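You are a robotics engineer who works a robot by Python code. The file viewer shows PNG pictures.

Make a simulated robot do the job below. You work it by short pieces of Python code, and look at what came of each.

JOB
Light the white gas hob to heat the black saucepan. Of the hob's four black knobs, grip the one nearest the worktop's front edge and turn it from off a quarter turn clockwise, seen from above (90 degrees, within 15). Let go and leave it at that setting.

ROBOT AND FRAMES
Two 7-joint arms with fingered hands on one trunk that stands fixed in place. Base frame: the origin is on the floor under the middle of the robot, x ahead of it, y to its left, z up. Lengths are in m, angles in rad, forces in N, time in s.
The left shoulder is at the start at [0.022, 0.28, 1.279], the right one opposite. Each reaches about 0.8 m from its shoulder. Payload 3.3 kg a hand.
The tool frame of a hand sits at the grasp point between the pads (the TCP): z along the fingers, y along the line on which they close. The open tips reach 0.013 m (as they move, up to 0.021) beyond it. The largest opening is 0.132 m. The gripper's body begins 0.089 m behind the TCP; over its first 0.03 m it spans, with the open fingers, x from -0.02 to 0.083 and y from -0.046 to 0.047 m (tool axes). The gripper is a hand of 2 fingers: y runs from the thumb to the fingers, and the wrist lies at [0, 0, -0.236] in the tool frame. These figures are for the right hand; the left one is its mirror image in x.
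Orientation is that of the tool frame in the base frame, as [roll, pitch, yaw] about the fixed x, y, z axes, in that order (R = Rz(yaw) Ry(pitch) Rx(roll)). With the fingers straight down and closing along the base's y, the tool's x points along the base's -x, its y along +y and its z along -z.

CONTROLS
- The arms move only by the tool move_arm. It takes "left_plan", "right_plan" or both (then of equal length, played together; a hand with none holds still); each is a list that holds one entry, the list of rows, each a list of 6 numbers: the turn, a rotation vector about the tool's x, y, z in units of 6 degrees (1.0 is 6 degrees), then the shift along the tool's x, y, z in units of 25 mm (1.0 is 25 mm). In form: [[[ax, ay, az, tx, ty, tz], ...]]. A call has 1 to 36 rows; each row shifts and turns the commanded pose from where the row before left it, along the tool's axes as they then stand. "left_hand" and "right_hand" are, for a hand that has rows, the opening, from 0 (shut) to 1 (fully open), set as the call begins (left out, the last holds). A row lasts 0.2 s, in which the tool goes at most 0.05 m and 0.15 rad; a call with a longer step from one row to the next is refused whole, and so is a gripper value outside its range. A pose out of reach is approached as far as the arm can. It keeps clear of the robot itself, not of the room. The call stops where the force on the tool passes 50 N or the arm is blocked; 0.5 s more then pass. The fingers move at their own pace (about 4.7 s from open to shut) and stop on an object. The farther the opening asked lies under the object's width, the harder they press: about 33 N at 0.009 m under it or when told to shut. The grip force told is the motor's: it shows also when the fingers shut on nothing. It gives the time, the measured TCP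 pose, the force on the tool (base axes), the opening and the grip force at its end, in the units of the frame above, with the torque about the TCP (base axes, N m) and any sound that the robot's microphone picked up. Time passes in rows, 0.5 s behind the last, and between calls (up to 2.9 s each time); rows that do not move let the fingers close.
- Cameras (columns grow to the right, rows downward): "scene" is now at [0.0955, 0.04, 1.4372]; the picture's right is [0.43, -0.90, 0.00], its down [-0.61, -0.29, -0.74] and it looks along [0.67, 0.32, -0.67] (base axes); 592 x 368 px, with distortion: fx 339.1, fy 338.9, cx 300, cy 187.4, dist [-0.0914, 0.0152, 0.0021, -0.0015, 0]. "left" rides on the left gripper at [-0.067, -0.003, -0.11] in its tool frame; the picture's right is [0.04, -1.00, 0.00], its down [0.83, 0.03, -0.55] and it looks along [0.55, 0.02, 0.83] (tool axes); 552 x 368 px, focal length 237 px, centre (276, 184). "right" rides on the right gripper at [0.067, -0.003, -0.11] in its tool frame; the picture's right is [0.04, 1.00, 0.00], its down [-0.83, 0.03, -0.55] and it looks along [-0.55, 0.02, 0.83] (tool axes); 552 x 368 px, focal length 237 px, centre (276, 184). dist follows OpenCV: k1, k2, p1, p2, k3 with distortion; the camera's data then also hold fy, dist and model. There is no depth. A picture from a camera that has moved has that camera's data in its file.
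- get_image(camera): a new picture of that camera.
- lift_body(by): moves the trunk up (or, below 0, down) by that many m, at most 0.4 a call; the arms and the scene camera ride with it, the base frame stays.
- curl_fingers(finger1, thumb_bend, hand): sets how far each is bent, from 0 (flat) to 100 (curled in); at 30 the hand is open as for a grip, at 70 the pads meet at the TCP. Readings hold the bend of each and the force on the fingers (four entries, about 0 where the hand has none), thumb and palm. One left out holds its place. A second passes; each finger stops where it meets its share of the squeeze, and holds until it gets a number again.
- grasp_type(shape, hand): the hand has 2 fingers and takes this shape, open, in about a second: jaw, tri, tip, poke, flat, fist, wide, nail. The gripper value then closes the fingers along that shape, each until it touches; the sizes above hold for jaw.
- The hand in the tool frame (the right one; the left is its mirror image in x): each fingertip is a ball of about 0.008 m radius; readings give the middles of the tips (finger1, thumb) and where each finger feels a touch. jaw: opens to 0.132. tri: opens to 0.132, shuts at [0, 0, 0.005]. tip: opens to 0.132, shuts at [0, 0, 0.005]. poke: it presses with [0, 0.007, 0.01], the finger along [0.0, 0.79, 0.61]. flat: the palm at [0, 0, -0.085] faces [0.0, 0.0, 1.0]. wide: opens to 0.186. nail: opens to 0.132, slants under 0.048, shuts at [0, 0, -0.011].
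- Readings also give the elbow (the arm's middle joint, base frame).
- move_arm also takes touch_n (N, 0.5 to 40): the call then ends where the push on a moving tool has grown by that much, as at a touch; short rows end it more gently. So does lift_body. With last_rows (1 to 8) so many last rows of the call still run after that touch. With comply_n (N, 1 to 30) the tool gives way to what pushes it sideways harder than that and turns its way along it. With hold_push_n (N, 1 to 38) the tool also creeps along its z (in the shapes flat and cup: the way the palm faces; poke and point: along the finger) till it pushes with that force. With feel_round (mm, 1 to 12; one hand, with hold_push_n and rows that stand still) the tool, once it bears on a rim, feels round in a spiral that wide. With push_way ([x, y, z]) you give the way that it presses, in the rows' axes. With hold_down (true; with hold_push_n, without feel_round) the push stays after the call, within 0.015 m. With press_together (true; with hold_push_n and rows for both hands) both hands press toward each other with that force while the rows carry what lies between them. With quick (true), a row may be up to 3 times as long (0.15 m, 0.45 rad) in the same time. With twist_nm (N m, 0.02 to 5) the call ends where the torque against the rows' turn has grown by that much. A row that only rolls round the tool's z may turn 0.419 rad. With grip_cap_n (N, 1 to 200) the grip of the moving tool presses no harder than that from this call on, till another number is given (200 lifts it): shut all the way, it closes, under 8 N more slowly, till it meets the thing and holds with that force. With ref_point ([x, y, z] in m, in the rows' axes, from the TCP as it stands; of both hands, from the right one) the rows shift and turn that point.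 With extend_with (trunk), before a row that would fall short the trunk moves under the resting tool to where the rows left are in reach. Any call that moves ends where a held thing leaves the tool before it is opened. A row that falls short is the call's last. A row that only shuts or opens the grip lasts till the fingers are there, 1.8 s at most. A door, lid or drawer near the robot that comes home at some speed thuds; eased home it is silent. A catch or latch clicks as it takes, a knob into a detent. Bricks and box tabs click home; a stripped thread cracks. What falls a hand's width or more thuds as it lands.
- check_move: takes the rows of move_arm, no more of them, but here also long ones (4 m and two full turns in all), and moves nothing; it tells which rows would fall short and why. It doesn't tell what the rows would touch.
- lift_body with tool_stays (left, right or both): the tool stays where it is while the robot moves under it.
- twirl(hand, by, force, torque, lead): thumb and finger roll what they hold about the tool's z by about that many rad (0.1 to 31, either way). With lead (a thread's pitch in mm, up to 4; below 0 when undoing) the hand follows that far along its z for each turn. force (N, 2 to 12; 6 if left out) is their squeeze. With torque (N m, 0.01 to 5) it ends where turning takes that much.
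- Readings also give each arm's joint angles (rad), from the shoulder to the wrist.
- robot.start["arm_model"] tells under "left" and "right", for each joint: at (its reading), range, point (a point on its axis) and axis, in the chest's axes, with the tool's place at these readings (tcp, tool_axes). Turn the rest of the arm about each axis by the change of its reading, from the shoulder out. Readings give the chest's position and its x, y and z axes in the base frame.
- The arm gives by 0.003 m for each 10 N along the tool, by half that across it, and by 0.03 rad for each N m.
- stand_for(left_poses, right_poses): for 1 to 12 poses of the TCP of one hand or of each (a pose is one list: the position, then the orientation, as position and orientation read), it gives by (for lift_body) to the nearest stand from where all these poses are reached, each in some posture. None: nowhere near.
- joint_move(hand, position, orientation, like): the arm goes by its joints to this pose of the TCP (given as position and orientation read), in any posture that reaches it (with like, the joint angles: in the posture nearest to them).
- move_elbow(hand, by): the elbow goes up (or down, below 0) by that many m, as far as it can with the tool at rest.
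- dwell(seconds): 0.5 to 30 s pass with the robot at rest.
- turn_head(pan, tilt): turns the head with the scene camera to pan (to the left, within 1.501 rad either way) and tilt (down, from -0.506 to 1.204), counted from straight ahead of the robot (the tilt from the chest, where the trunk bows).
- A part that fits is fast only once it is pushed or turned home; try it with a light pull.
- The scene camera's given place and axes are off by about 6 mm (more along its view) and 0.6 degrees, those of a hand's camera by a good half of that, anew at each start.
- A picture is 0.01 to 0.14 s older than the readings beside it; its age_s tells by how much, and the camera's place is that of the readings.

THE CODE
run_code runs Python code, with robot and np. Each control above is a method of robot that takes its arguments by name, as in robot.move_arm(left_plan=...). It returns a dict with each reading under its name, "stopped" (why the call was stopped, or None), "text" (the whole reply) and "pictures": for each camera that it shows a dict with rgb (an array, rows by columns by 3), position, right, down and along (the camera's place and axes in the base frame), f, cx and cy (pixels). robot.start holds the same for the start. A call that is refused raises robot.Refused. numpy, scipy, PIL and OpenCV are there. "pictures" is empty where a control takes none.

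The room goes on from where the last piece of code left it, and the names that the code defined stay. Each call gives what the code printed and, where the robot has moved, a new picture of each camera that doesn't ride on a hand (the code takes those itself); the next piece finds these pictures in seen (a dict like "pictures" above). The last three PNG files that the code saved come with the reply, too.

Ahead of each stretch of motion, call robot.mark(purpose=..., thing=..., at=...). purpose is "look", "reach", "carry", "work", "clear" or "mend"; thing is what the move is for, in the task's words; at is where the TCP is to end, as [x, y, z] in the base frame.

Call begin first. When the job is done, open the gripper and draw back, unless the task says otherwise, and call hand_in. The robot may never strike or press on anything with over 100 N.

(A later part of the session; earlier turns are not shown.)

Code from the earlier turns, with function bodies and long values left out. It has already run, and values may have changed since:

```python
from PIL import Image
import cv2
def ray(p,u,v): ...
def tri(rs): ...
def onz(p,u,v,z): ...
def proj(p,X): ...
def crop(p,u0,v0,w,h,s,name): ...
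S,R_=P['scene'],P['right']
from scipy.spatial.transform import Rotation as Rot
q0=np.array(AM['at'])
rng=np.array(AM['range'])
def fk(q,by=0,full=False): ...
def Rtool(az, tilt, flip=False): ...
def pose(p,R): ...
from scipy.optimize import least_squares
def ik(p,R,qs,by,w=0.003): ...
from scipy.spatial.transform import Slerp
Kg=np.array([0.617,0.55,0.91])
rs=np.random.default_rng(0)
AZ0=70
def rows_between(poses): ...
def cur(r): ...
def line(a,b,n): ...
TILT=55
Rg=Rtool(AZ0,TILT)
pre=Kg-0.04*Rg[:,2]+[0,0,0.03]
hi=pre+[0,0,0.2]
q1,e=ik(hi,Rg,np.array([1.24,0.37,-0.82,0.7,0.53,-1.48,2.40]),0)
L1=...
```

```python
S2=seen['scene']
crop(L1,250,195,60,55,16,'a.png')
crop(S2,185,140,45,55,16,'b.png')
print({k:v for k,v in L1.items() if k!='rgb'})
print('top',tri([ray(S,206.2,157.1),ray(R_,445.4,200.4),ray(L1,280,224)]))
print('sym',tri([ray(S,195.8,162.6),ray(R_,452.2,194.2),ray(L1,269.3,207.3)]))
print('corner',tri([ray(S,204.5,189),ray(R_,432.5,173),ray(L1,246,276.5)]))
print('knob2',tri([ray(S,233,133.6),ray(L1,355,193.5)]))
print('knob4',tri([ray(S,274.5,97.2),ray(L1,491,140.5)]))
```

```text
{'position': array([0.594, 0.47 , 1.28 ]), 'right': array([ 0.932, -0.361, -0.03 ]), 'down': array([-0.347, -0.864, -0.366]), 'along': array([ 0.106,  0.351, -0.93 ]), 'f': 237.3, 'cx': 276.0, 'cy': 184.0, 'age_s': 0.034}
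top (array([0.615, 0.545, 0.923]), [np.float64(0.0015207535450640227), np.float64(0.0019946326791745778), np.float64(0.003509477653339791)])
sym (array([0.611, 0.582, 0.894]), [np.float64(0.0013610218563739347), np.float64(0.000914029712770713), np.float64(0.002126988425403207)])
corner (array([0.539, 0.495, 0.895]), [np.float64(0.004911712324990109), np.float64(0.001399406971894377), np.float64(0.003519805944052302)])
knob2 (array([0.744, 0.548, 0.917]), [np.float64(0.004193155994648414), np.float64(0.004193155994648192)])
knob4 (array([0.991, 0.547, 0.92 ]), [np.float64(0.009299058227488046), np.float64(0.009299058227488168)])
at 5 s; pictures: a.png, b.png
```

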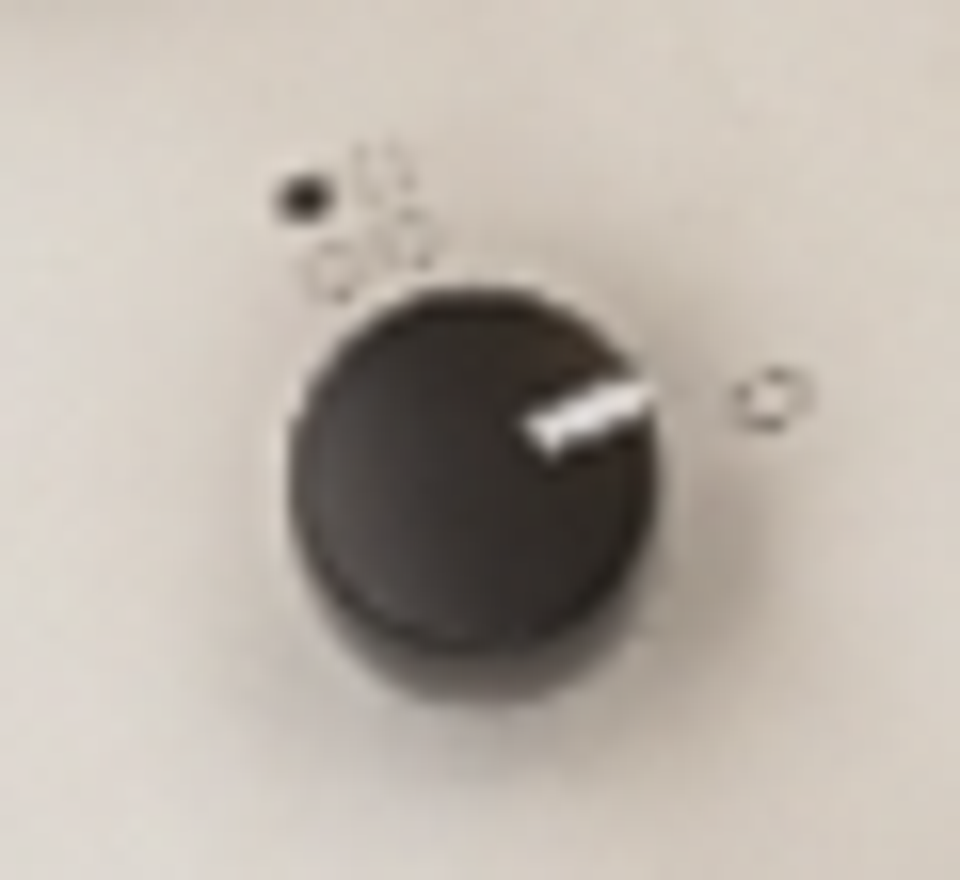

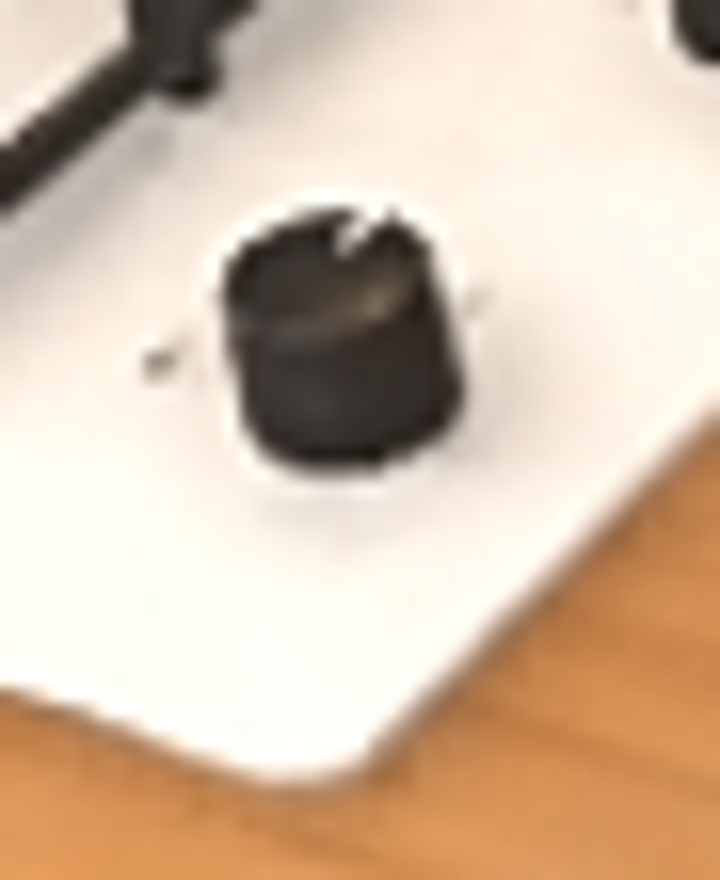

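```python
robot.mark(purpose='reach',thing='the front black knob of the hob',at=[0.609,0.52,0.96])
r=robot.lift_body(by=-0.2);print(r['text'])
L2=robot.get_image(camera='left')['pictures']['left']
crop(L2,0,0,552,368,2,'left.png')
```

```text
time: 8.0
left_position: [0.6077, 0.5203, 0.9617]
left_orientation: [3.138, 0.96, -1.921]
left_ft_force: [-0.4, 0.6, -0.4]
left_wrist_torque: [-0.02, 0.03, -0.01]
left_opening: 0.132
left_grasp_force: 0.1
left_shape: jaw
left_bend: [30.0, 30.0]
left_finger forces: [0.1, 0.0, 0.0, 0.0, 0.0, 0.0]
left_fingertips: [[-0.0006, 0.0741, 0.0052], [0.0001, -0.075, 0.0044]]
left_joint angles: [1.415, 0.316, -1.025, 0.717, 1.204, -1.684, 1.803]
left_elbow: [0.3156, 0.3511, 1.026]
right_position: [0.281, 0.0413, 1.1606]
right_orientation: [-3.141, 0.0, 3.14]
right_ft_force: [0.9, 0.4, 1.0]
right_wrist_torque: [0.02, -0.02, -0.03]
right_opening: 0.132
right_grasp_force: 0.1
right_shape: jaw
right_bend: [30.0, 30.0]
right_finger forces: [0.0, 0.0, 0.0, 0.1, 0.0, 0.1]
right_fingertips: [[0.0006, 0.0735, 0.0048], [-0.0005, -0.0735, 0.005]]
right_joint angles: [2.971, -0.311, -2.257, 1.047, 0.005, 1.7, 2.499]
right_elbow: [0.1196, -0.171, 1.3347]
trunk travel left (down, up): [-0.36, 0.401]
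chest position: [0.0194, 0.0015, 1.0776]
chest axes: [[0.9972, -0.0001, -0.0751], [0.0, 1.0, -0.0015], [0.0751, 0.0015, 0.9972]]
head pan, tilt: [0.44, 0.731]
at 8 s; pictures: scene, left.png
```

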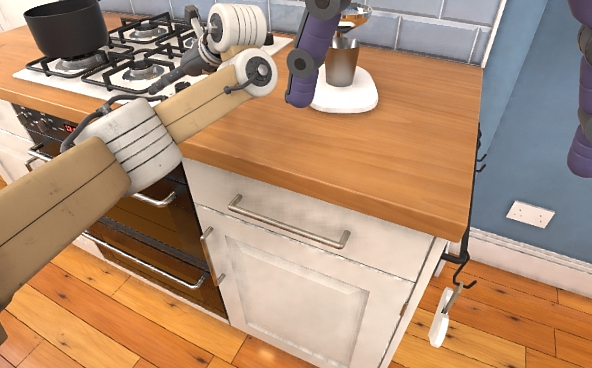

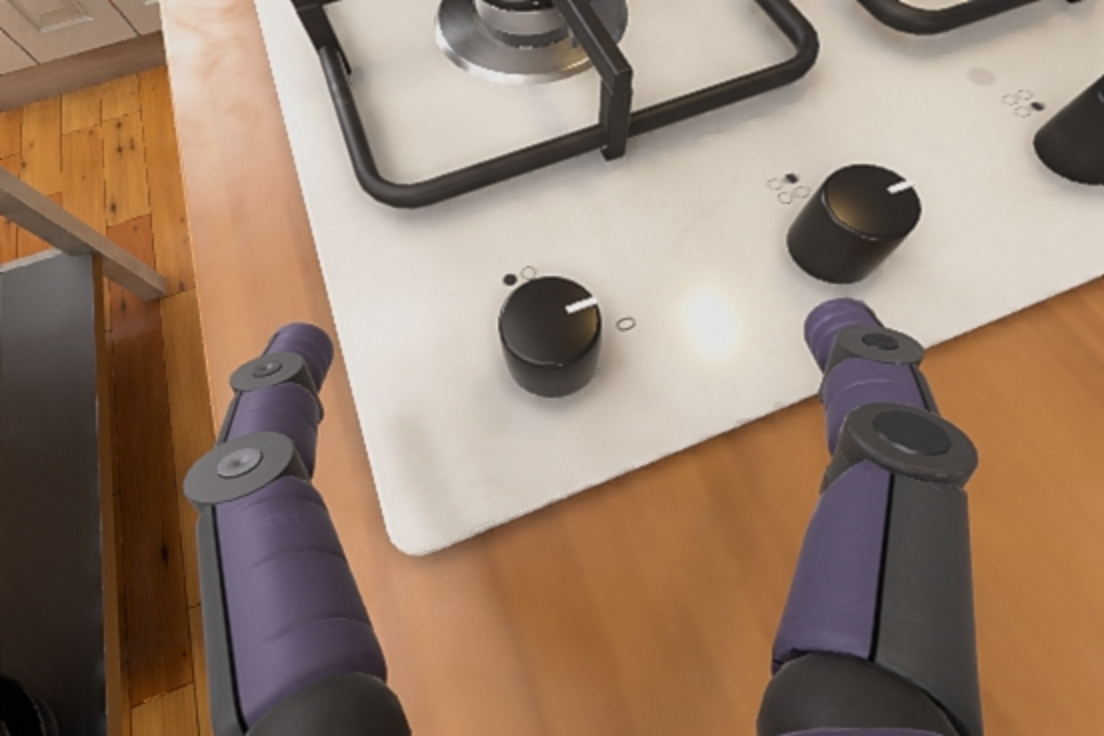

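```python
print({k:v for k,v in L2.items() if k!='rgb'})
print('top',tri([ray(L1,279.6,224.4),ray(L2,275.2,160.5)]))
print('top all',tri([ray(S,206.2,157.1),ray(R_,445.4,200.4),ray(L1,279.6,224.4),ray(L2,275.2,160.5)]))
print('sym',tri([ray(L1,269.1,207.4),ray(L2,255.2,139.8)]))
print('zero',tri([ray(L1,298.2,220),ray(L2,313,162)]))
print('knob2',tri([ray(L1,355,193.5),ray(L2,436,101)]))
for z in (0.918,0.921,0.924,0.927): print(z,onz(L2,275.2,160.5,z),onz(L2,250,162,z),onz(L2,300.5,160,z),onz(L2,275,138,z),onz(L2,276,183,z))
for z in (0.888,0.891,0.894,0.897): print(z,onz(L2,276,198,z))
def overlay(p,C,ztop,zb,rad,box,s,name):
    u0,v0,w,h=box
    im=np.array(Image.fromarray(p['rgb'][v0:v0+h,u0:u0+w]).resize((w*s,h*s),Image.BICUBIC))
    for z,col in ((ztop,(255,0,0)),(zb,(0,255,0))):
        for a in np.linspace(0,2*np.pi,40):
            u,v=proj(p,[C[0]+rad*np.cos(a),C[1]+rad*np.sin(a),z]);cv2.circle(im,(int((u-u0)*s),int((v-v0)*s)),2,col,-1)
    Image.fromarray(im).save(name)
C=onz(L2,275.2,160.5,0.923)
overlay(L2,C,0.923,0.894,0.0175,(230,120,100,90),10,'a.png')
p,Rr=cur(r)
for t in r['left_fingertips']: print(proj(L2,p+Rr@np.array(t))*2)
```

```text
{'position': array([0.594, 0.471, 1.081]), 'right': array([ 0.931, -0.364, -0.035]), 'down': array([-0.351, -0.862, -0.365]), 'along': array([ 0.102,  0.353, -0.93 ]), 'f': 237.3, 'cx': 276.0, 'cy': 184.0, 'age_s': 0.031}
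top (array([0.614, 0.537, 0.945]), [np.float64(0.0005366479165185849), np.float64(0.0005366479165187727)])
top all (array([0.615, 0.546, 0.922]), [np.float64(0.0013021514932232215), np.float64(0.0018409026886229305), np.float64(0.004091602753479787), np.float64(0.0031762020558993675)])
sym (array([0.61 , 0.574, 0.919]), [np.float64(0.0006104288988424034), np.float64(0.0006104288988425773)])
zero (array([0.645, 0.539, 0.916]), [np.float64(0.0007672153277677208), np.float64(0.0007672153277674407)])
knob2 (array([0.737, 0.54 , 0.942]), [np.float64(4.755293231962439e-05), np.float64(4.755293231969492e-05)])
0.918 [0.618 0.551 0.918] [0.6   0.557 0.918] [0.636 0.544 0.918] [0.625 0.57  0.918] [0.612 0.533 0.918]
0.921 [0.617 0.549 0.921] [0.599 0.556 0.921] [0.635 0.543 0.921] [0.624 0.568 0.921] [0.611 0.532 0.921]
0.924 [0.617 0.548 0.924] [0.599 0.554 0.924] [0.634 0.541 0.924] [0.624 0.566 0.924] [0.611 0.531 0.924]
0.927 [0.617 0.547 0.927] [0.599 0.552 0.927] [0.634 0.54  0.927] [0.623 0.564 0.927] [0.611 0.53  0.927]
0.888 [0.61  0.532 0.888]
0.891 [0.61  0.531 0.891]
0.894 [0.61  0.53  0.894]
0.897 [0.609 0.529 0.897]
[290.142 351.466]
[820.436 335.465]
at 8 s; pictures: a.png
```

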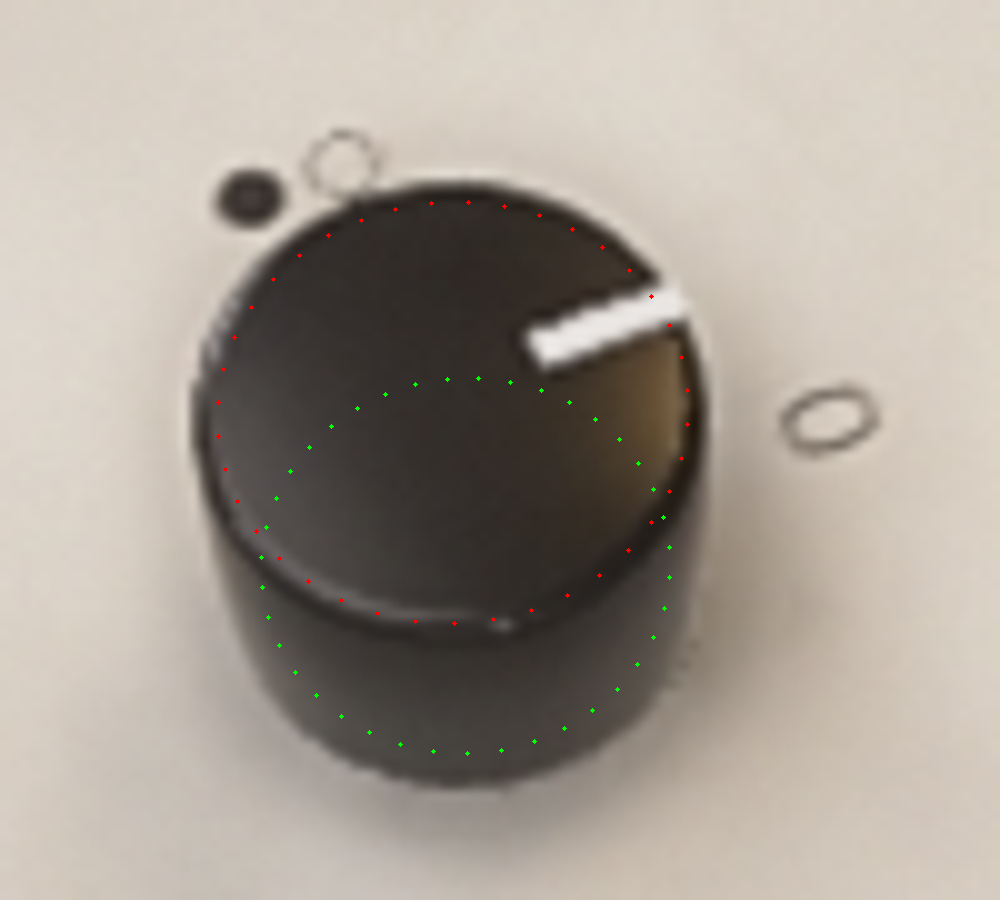

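```python
def ortho(p,z,x0=0.5,x1=0.9,y0=0.44,y1=0.72,res=0.0005):
    xs=np.arange(x0,x1,res);ys=np.arange(y1,y0,-res)
    X,Y=np.meshgrid(xs,ys);D=np.stack([X,Y,np.full_like(X,z)],-1)-p['position']
    a=D@p['along'];u=p['cx']+p['f']*(D@p['right'])/a-.5;v=p['cy']+p['f']*(D@p['down'])/a-.5
    return cv2.remap(p['rgb'],u.astype('f4'),v.astype('f4'),cv2.INTER_CUBIC)
Image.fromarray(np.vstack([(ortho(L1,z)//2+ortho(L2,z)//2) for z in (0.894,0.914)])).save('a.png')
obs={'top':[('S',206.2,157.1),('R',445.4,200.4),('L1',279.6,224.4),('L2',275.2,161.0)],
'sym':[('S',195.8,162.6),('R',452.2,194.2),('L1',269.1,207.4),('L2',255.1,139.8)],
'zero':[('L1',298.2,220),('L2',313,162)],
'k2':[('S',233,133.6),('L1',355,193.5),('L2',436,101)],
'stain':[('L1',396,147.5),('L2',491,38)],
'k4':[('S',274.5,97.2),('L1',491,140.5)],
'post':[('S',196.7,145.5),('L1',296,171),('L2',307,79)],
'corner':[('S',204.5,189),('R',432.5,173.5),('L1',246.5,276.3),('L2',204,276.5)]}
cams={'S':(S,0),'R':(R_,1),'L1':(L1,2),'L2':(L2,2)}
def adj(p,d):
    M=np.array([p['right'],p['down'],p['along']]).T
    M2=M@Rot.from_rotvec(d[3:]).as_matrix();q=dict(p)
    q['position']=p['position']+M@d[:3];q['right'],q['down'],q['along']=M2.T;return q
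names=list(obs);X0=np.array([tri([ray(cams[c][0],u,v) for c,u,v in obs[n]])[0] for n in names])
tips=[p+Rr@np.array(t) for t in r['left_fingertips']]
def f(x):
    d=x[:18].reshape(3,6);X=x[18:].reshape(-1,3);o=[]
    for i,n in enumerate(names):
        for c,u,v in obs[n]: o+=list((proj(adj(cams[c][0],d[cams[c][1]]),X[i])-[u,v])/0.6)
    for t,uv in zip(tips,[(151.5,175),(418,164)]): o+=list((proj(adj(L2,d[2]),t)-uv)/2)
    o+=list(d[0]/[.006,.006,.01,.01,.01,.01])+list(d[1]/[.0035,.0035,.005,.006,.006,.006])+list(d[2]/[.0035,.0035,.005,.006,.006,.006])
    return np.array(o)
s=least_squares(f,np.r_[np.zeros(18),X0.ravel()],x_scale=0.01);np.set_printoptions(precision=4)
D=s.x[:18].reshape(3,6);print(D,s.cost)
for n,x in zip(names,s.x[18:].reshape(-1,3)):print(n,x)
crop(L2,110,130,360,90,4,'b.png')
```

```text
[[ 0.0006 -0.0041 -0.0012  0.0108  0.0023 -0.0051]
 [ 0.0012  0.0025 -0.0027 -0.0046  0.004   0.0054]
 [-0.003   0.0012  0.0009 -0.001  -0.0049  0.0032]] 9.522756856148364
top [0.61   0.5383 0.9429]
sym [0.6059 0.5747 0.9167]
zero [0.6403 0.5396 0.9159]
k2 [0.7315 0.5396 0.9413]
stain [0.8457 0.5934 0.9156]
k4 [0.9692 0.5389 0.9428]
post [0.67   0.6174 0.9153]
corner [0.5392 0.4919 0.9114]
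at 8 s; pictures: a.png, b.png
```

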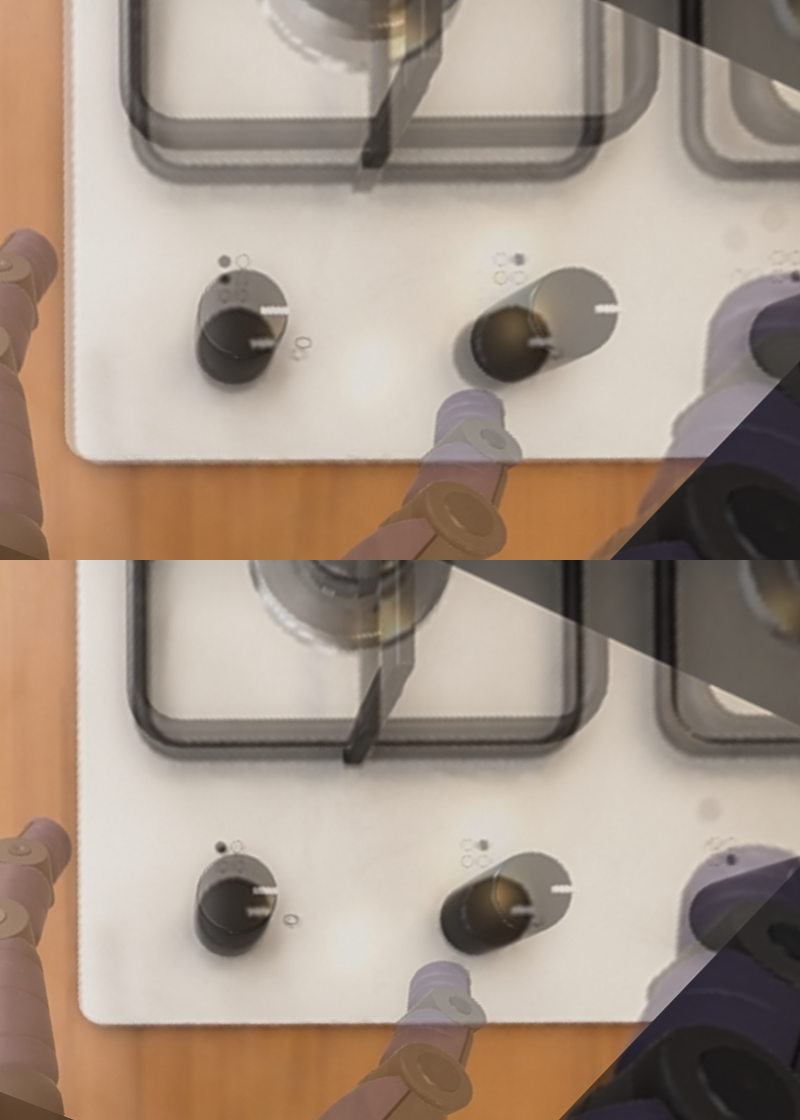

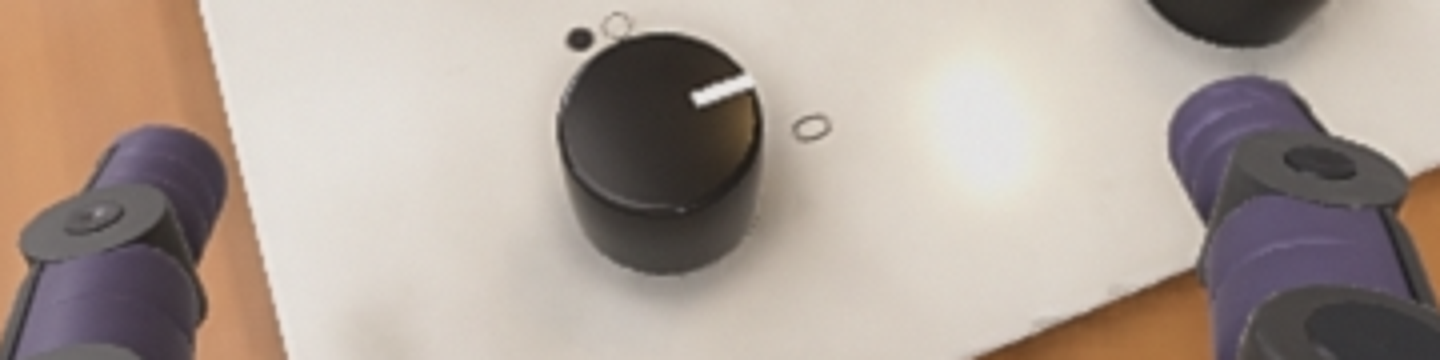

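```python
KC=np.array([0.6108,0.5382,0.9315])
AZ0=71
Rg=Rtool(AZ0,55)
pg=KC-0.009*Rg[:,2]
def turned(a,deg,C):
    Z=Rot.from_euler('z',deg,degrees=True).as_matrix();return (C+Z@(a[0]-C),Z@a[1])
ps=line(cur(r),(pg,Rg),4)+[turned((pg,Rg),-d,KC) for d in np.arange(4,105,4)]
print(pg,robot.check_move(left_plan=[rows_between(ps)])['text'])
```

```text
[0.6084 0.5312 0.9367] every row is in reach
left fingertips at the last pose, as now bent (base frame): [[0.646, 0.6, 0.935], [0.565, 0.476, 0.935]]
at 8 s; pictures: scene
```

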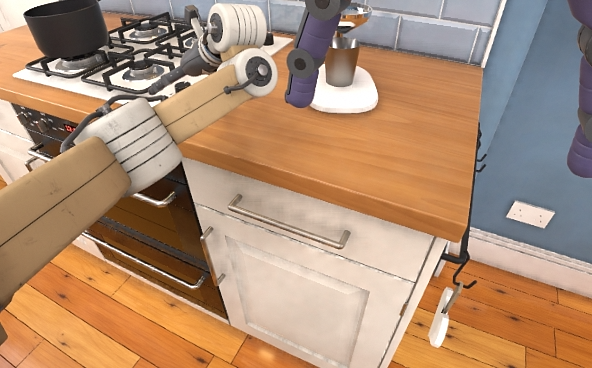

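```python
robot.mark(purpose='reach',thing='the front black knob of the hob',at=list(map(float,pg)))
r=robot.move_arm(left_plan=[rows_between(line(cur(r),(pg,Rg),9))],left_hand=0.38,touch_n=6)
def show(r): print('\n'.join(l for l in r['text'].split('\n') if not l.startswith(('right','head','trunk'))))
show(r)
L3=robot.get_image(camera='left');show(L3);r3=L3;L3=L3['pictures']['left']
crop(L3,0,0,552,368,2,'left.png')
overlay(adj(L3,D[2]),KC,0.943,0.916,0.0165,(205,110,160,120),7,'a.png')
```

```text
time: 11.0
left_position: [0.6075, 0.5309, 0.9359]
left_orientation: [3.136, 0.961, -1.914]
left_ft_force: [-0.4, 0.3, 0.0]
left_wrist_torque: [0.0, 0.03, -0.01]
left_opening: 0.0498
left_grasp_force: 0.1
left_shape: jaw
left_bend: [55.0, 55.0]
left_finger forces: [0.0, 0.0, 0.1, 0.1, 0.0, 0.1]
left_fingertips: [[0.0008, 0.033, 0.0038], [-0.0005, -0.033, 0.0047]]
left_joint angles: [1.353, 0.319, -0.955, 0.719, 1.176, -1.609, 1.838]
left_elbow: [0.3128, 0.3492, 1.0095]
left joints allow a turn about the tool's z of: [6.283, -1.571]
chest position: [0.0195, 0.0016, 1.0775]
chest axes: [[0.9972, -0.0001, -0.0753], [0.0, 1.0, -0.0017], [0.0753, 0.0017, 0.9972]]
taken
at 11 s; pictures: scene, left.png, a.png
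```

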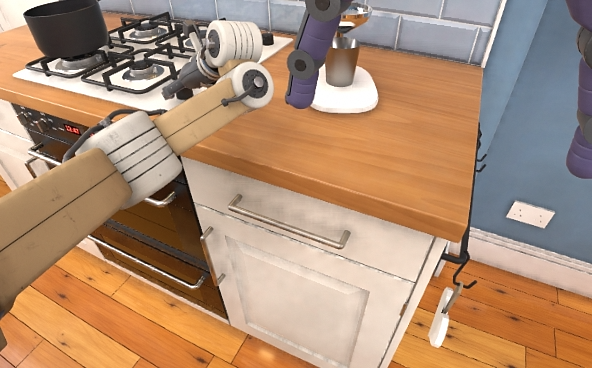

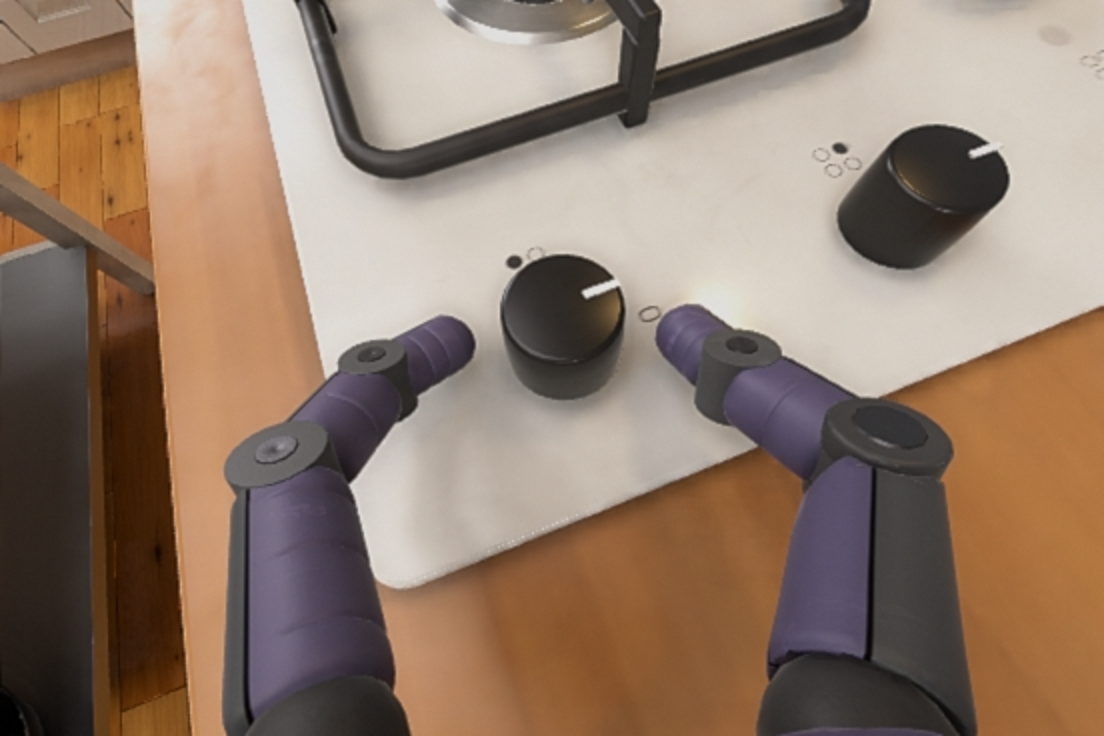

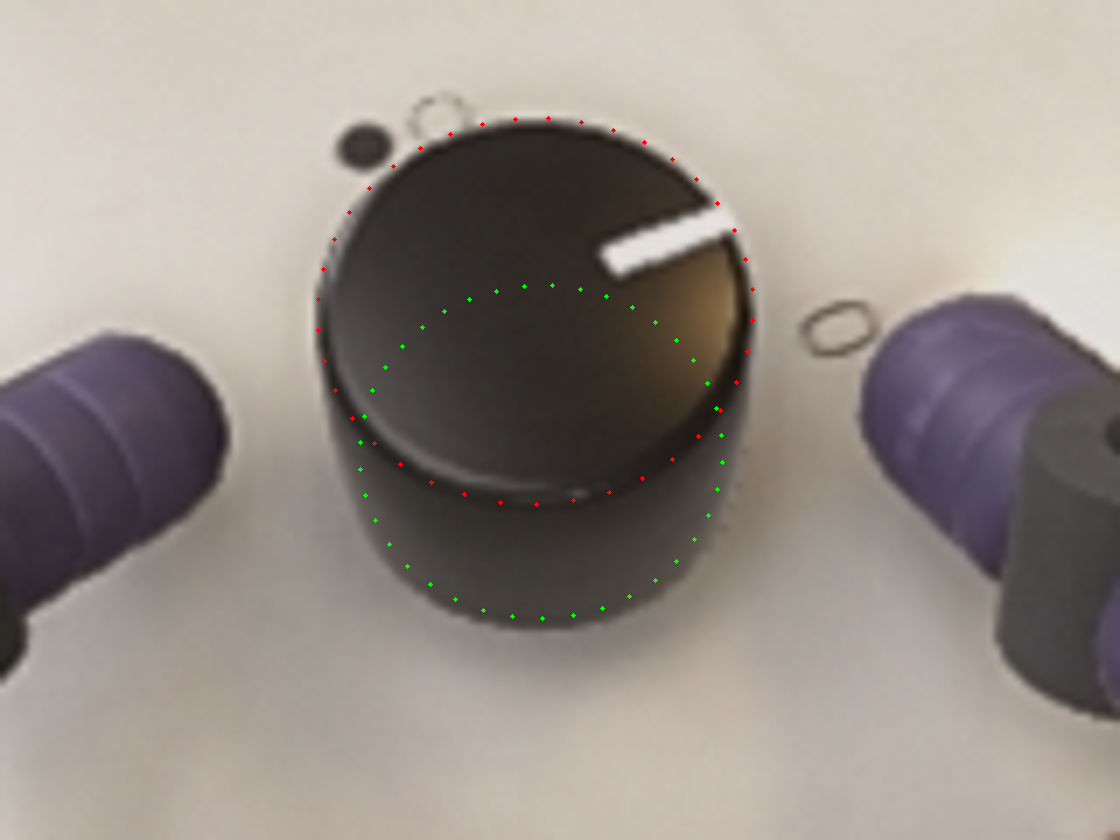

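```python
KC=np.array([0.6106,0.5379,0.931])
p,Rr=cur(r)
pg=KC-0.0045*Rr[:,2]
d=Rr.T@(pg-p);print(d)
robot.mark(purpose='reach',thing='the front black knob of the hob',at=list(map(float,pg)))
r=robot.move_arm(left_plan=[[[0,0,0]+list(map(float,d/0.025))]+[[0]*6]*5],left_hand=0,grip_cap_n=22)
show(r)
L4=robot.get_image(camera='left')['pictures']['left']
overlay(adj(L4,D[2]),KC,0.943,0.916,0.0165,(205,110,160,120),7,'a.png')
```

```text
[-0.0004 -0.0006  0.0046]
time: 12.5
left_position: [0.6087, 0.5342, 0.9347]
left_orientation: [3.136, 0.961, -1.915]
left_ft_force: [0.8, 1.1, 0.7]
left_mean force: [0.07, 0.18, 0.23]
left_wrist_torque: [-0.01, 0.01, -0.01]
left_opening: 0.0301
left_grasp_force: 22.1
left_shape: jaw
left_bend: [61.0, 61.0]
left_finger forces: [19.2, 0.0, 0.1, 0.0, 19.6, 0.1]
left_fingertips: [[0.0005, 0.0228, 0.0058], [0.001, -0.021, 0.0038]]
left_touch: [[-0.0001, 0.0178, 0.0045], [-0.0006, -0.0153, 0.0049]]
left_joint angles: [1.347, 0.316, -0.927, 0.71, 1.148, -1.583, 1.852]
left_elbow: [0.3112, 0.3467, 1.0126]
left joints allow a turn about the tool's z of: [6.283, -1.396]
chest position: [0.0197, 0.0017, 1.0775]
chest axes: [[0.9972, -0.0001, -0.0754], [0.0, 1.0, -0.0017], [0.0754, 0.0017, 0.9972]]
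at 13 s; pictures: scene, a.png
```

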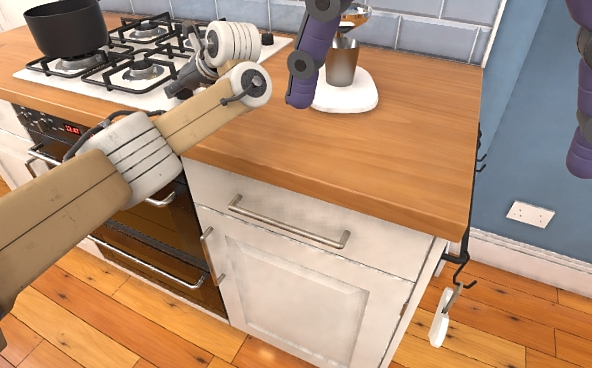

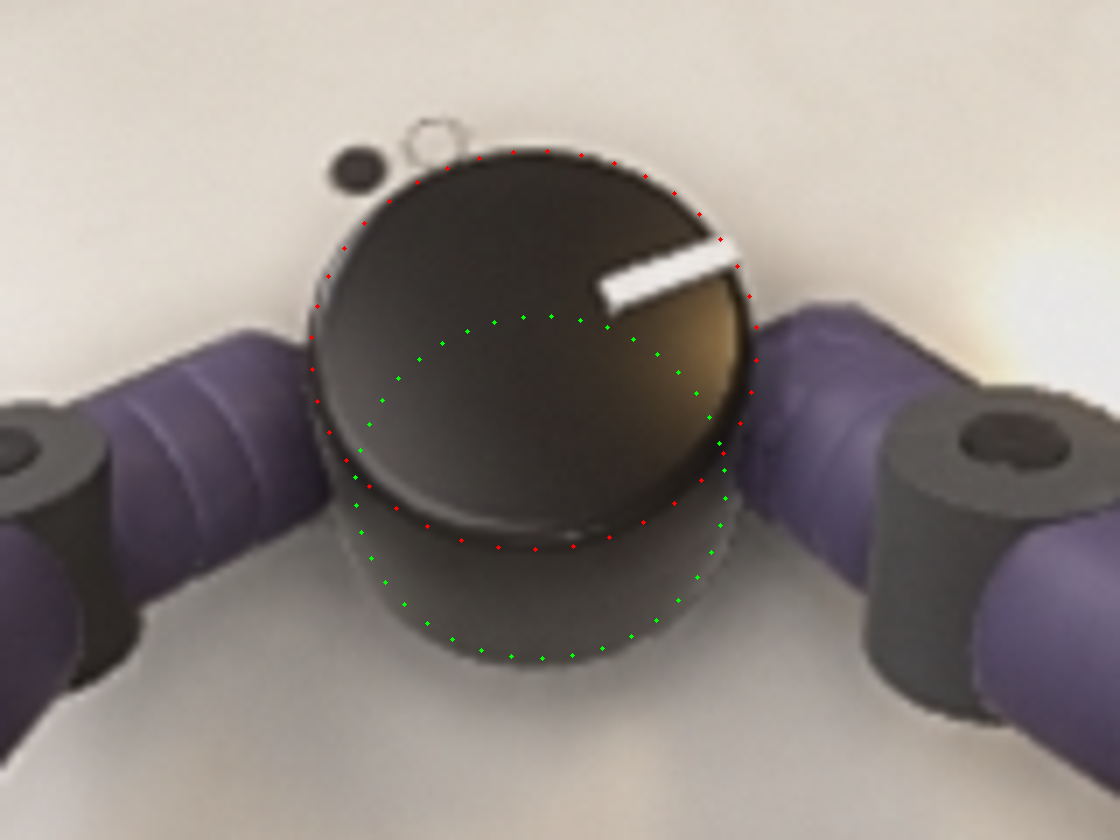

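```python
a=cur(r)
Cc=a[0]+a[1]@np.mean(r['left_touch'],0);print(Cc)
Cc=(Cc+KC)/2
w=np.r_[1,2,3,[4]*20,3,2,1.];ang=np.r_[0,np.cumsum(w)]/w.sum()*91
ps=[turned(a,-d,Cc) for d in ang]
rows=rows_between(ps)
ck=robot.check_move(left_plan=[rows])['text'];print(ck)
if ck.startswith('every'):
    robot.mark(purpose='work',thing='the front black knob of the hob',at=list(map(float,ps[-1][0])))
    r=robot.move_arm(left_plan=[rows],twist_nm=0.7);print(r['stopped']);show(r)
    L5=robot.get_image(camera='left')['pictures']['left']
    crop(L5,0,0,552,368,2,'left.png')
    Image.fromarray(np.hstack([ortho(adj(L,D[2]),0.943,0.57,0.65,0.498,0.578,0.00016) for L in (L4,L5)])).save('a.png')
```

```text
[0.6089 0.5384 0.9323]
every row is in reach
left fingertips at the last pose, as now bent (base frame): [[0.618, 0.56, 0.933], [0.602, 0.519, 0.933]]
None
time: 18.0
left_position: [0.6032, 0.5406, 0.9354]
left_orientation: [-3.141, 0.962, 2.789]
left_ft_force: [-3.7, 4.5, 0.8]
left_wrist_torque: [0.06, 0.0, 0.06]
left_opening: 0.0299
left_grasp_force: 22.7
left_shape: jaw
left_bend: [61.0, 62.0]
left_finger forces: [22.8, 0.2, 0.1, 0.1, 18.8, 0.0]
left_fingertips: [[0.0005, 0.0228, 0.0058], [0.001, -0.021, 0.0038]]
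left_touch: [[0.0008, 0.0178, 0.0056], [-0.001, -0.0164, 0.0053]]
left_joint angles: [1.297, 0.243, 1.045, 1.141, 0.051, -1.742, 0.267]
left_elbow: [0.2997, 0.3755, 0.9955]
left joints allow a turn about the tool's z of: [4.887, -4.887]
chest position: [0.0176, 0.0039, 1.0778]
chest axes: [[0.9972, -0.0001, -0.0746], [-0.0001, 1.0, -0.0033], [0.0746, 0.0033, 0.9972]]
heard: click
at 18 s; pictures: scene, left.png, a.png
```

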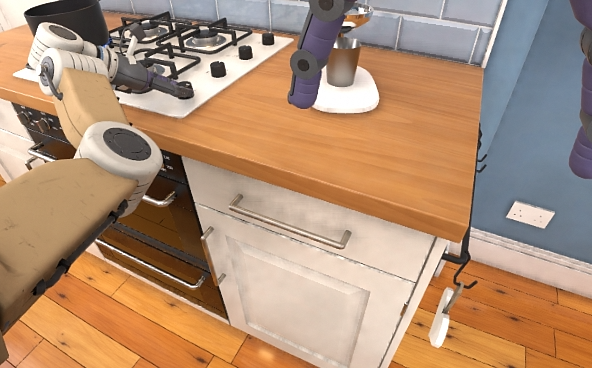

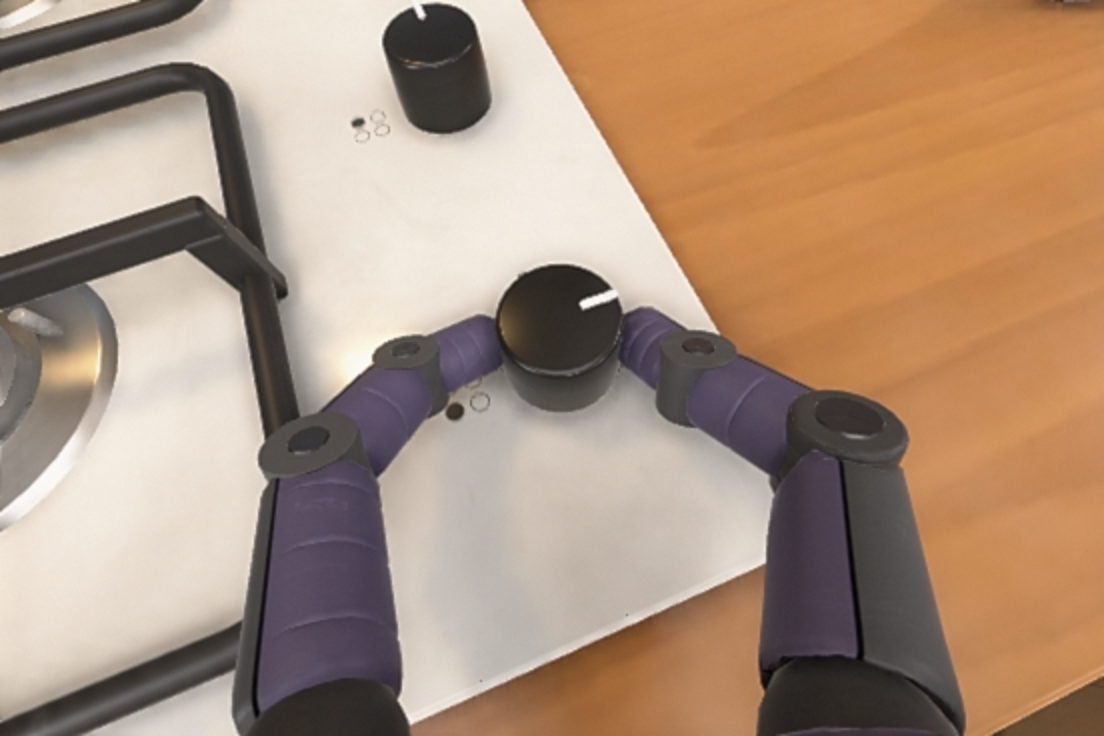

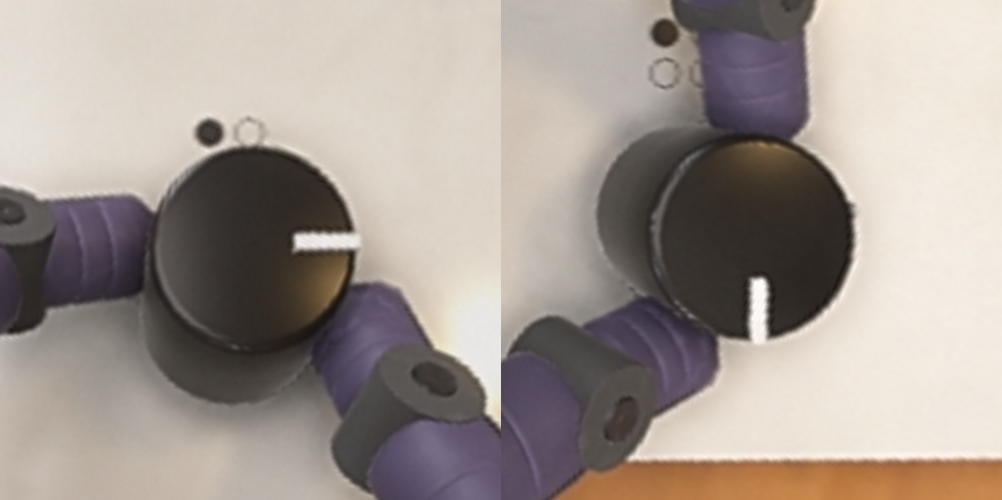

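```python
a=cur(r)
B=tri([ray(L1,234,48),ray(seen['scene'],80,62)])[0];print(B,onz(L1,234,48,0.925))
def camat(pR):
    p,R=pR
    return dict(position=p+R@[-0.067,-0.003,-0.11],right=R@[0.04,-1,0],down=R@[0.83,0.03,-0.55],along=R@[0.55,0.02,0.83],f=237.3,cx=276,cy=184)
for az,t,pe in ((20,60,[0.52,0.56,1.09]),(30,65,[0.52,0.56,1.09]),(35,65,[0.50,0.58,1.09])):
    e=(np.array(pe),Rtool(az,t));c=camat(e);print(az,t,proj(c,onz(L1,234,48,0.925)),proj(c,KC))
    m=(a[0]-0.02*a[1][:,2]+[0,0,0.03],a[1])
    print(robot.check_move(left_plan=[rows_between(line(a,m,3)+line(m,e,9)[1:])])['text'])
```

```text
[0.6682 0.9688 0.8922] [0.6636 0.9217 0.925 ]
20 60 [101.8581  92.0559] [319.334  180.1398]
every row is in reach
left fingertips at the last pose, as now bent (base frame): [[0.518, 0.581, 1.087], [0.533, 0.54, 1.088]]
30 65 [143.6104  90.0354] [330.9272 198.9138]
every row is in reach
left fingertips at the last pose, as now bent (base frame): [[0.514, 0.581, 1.088], [0.536, 0.542, 1.088]]
35 65 [176.5241  80.3793] [358.0178 198.8218]
every row is in reach
left fingertips at the last pose, as now bent (base frame): [[0.493, 0.6, 1.088], [0.517, 0.563, 1.088]]
at 18 s; pictures: scene
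```

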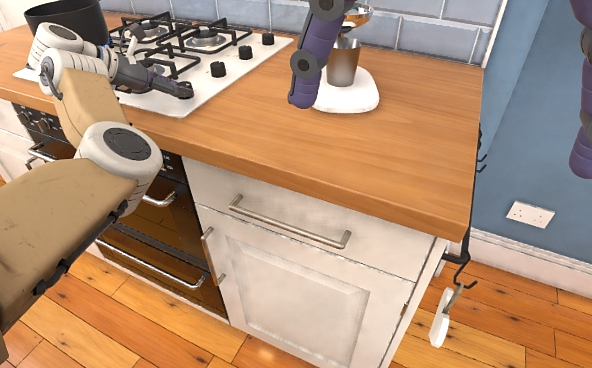

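```python
e=(np.array([0.50,0.55,1.08]),Rtool(20,60))
rows=[[0]*6]*4+rows_between(line(a,m,3)+line(m,e,9)[1:])
robot.mark(purpose='clear',thing='the front black knob of the hob',at=list(map(float,e[0])))
r=robot.move_arm(left_plan=[rows],left_hand=1);print(r['stopped']);show(r)
L6=robot.get_image(camera='left')['pictures']['left']
crop(L6,0,0,552,368,2,'left.png')
Image.fromarray(ortho(adj(L6,D[2]),0.943,0.54,1.02,0.47,0.61,0.0004)).save('a.png')
```

```text
None
time: 23.9
left_position: [0.502, 0.5486, 1.0798]
left_orientation: [-3.136, 1.054, -2.786]
left_ft_force: [-0.4, 0.5, -0.2]
left_wrist_torque: [-0.02, -0.03, -0.01]
left_opening: 0.132
left_grasp_force: 0.1
left_shape: jaw
left_bend: [30.0, 30.0]
left_finger forces: [0.0, 0.0, 0.1, 0.1, 0.0, 0.0]
left_fingertips: [[0.0007, 0.0739, 0.0054], [-0.001, -0.0756, 0.0048]]
left_joint angles: [1.035, 0.367, 0.412, 1.977, 0.225, -1.953, 1.154]
left_elbow: [0.2671, 0.3936, 0.9475]
left joints allow a turn about the tool's z of: [4.538, -2.094]
chest position: [0.018, 0.0031, 1.0784]
chest axes: [[0.9972, -0.0001, -0.0746], [0.0, 1.0, -0.0021], [0.0746, 0.0021, 0.9972]]
at 24 s; pictures: scene, left.png, a.png
```

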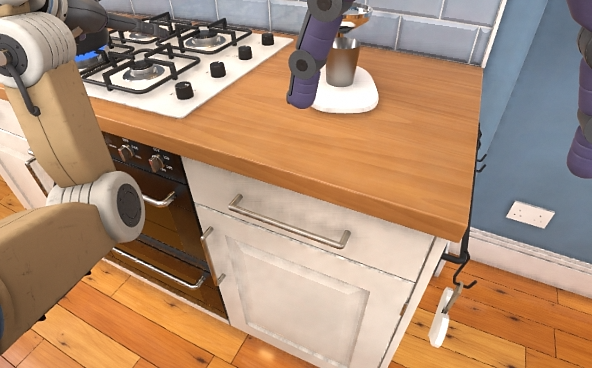

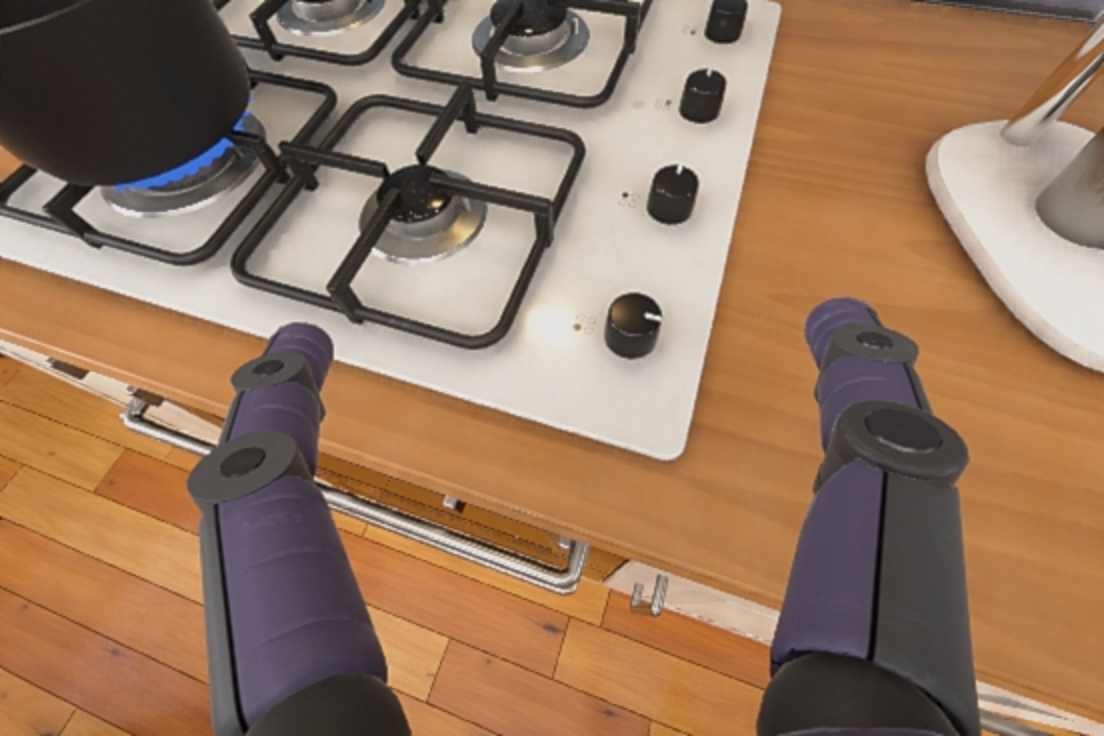

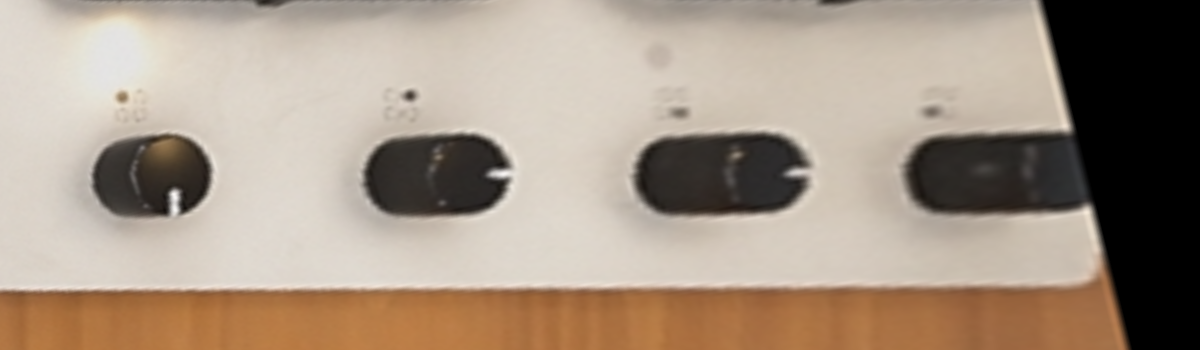

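Request:
hand_in()

```text
Handed in.
```

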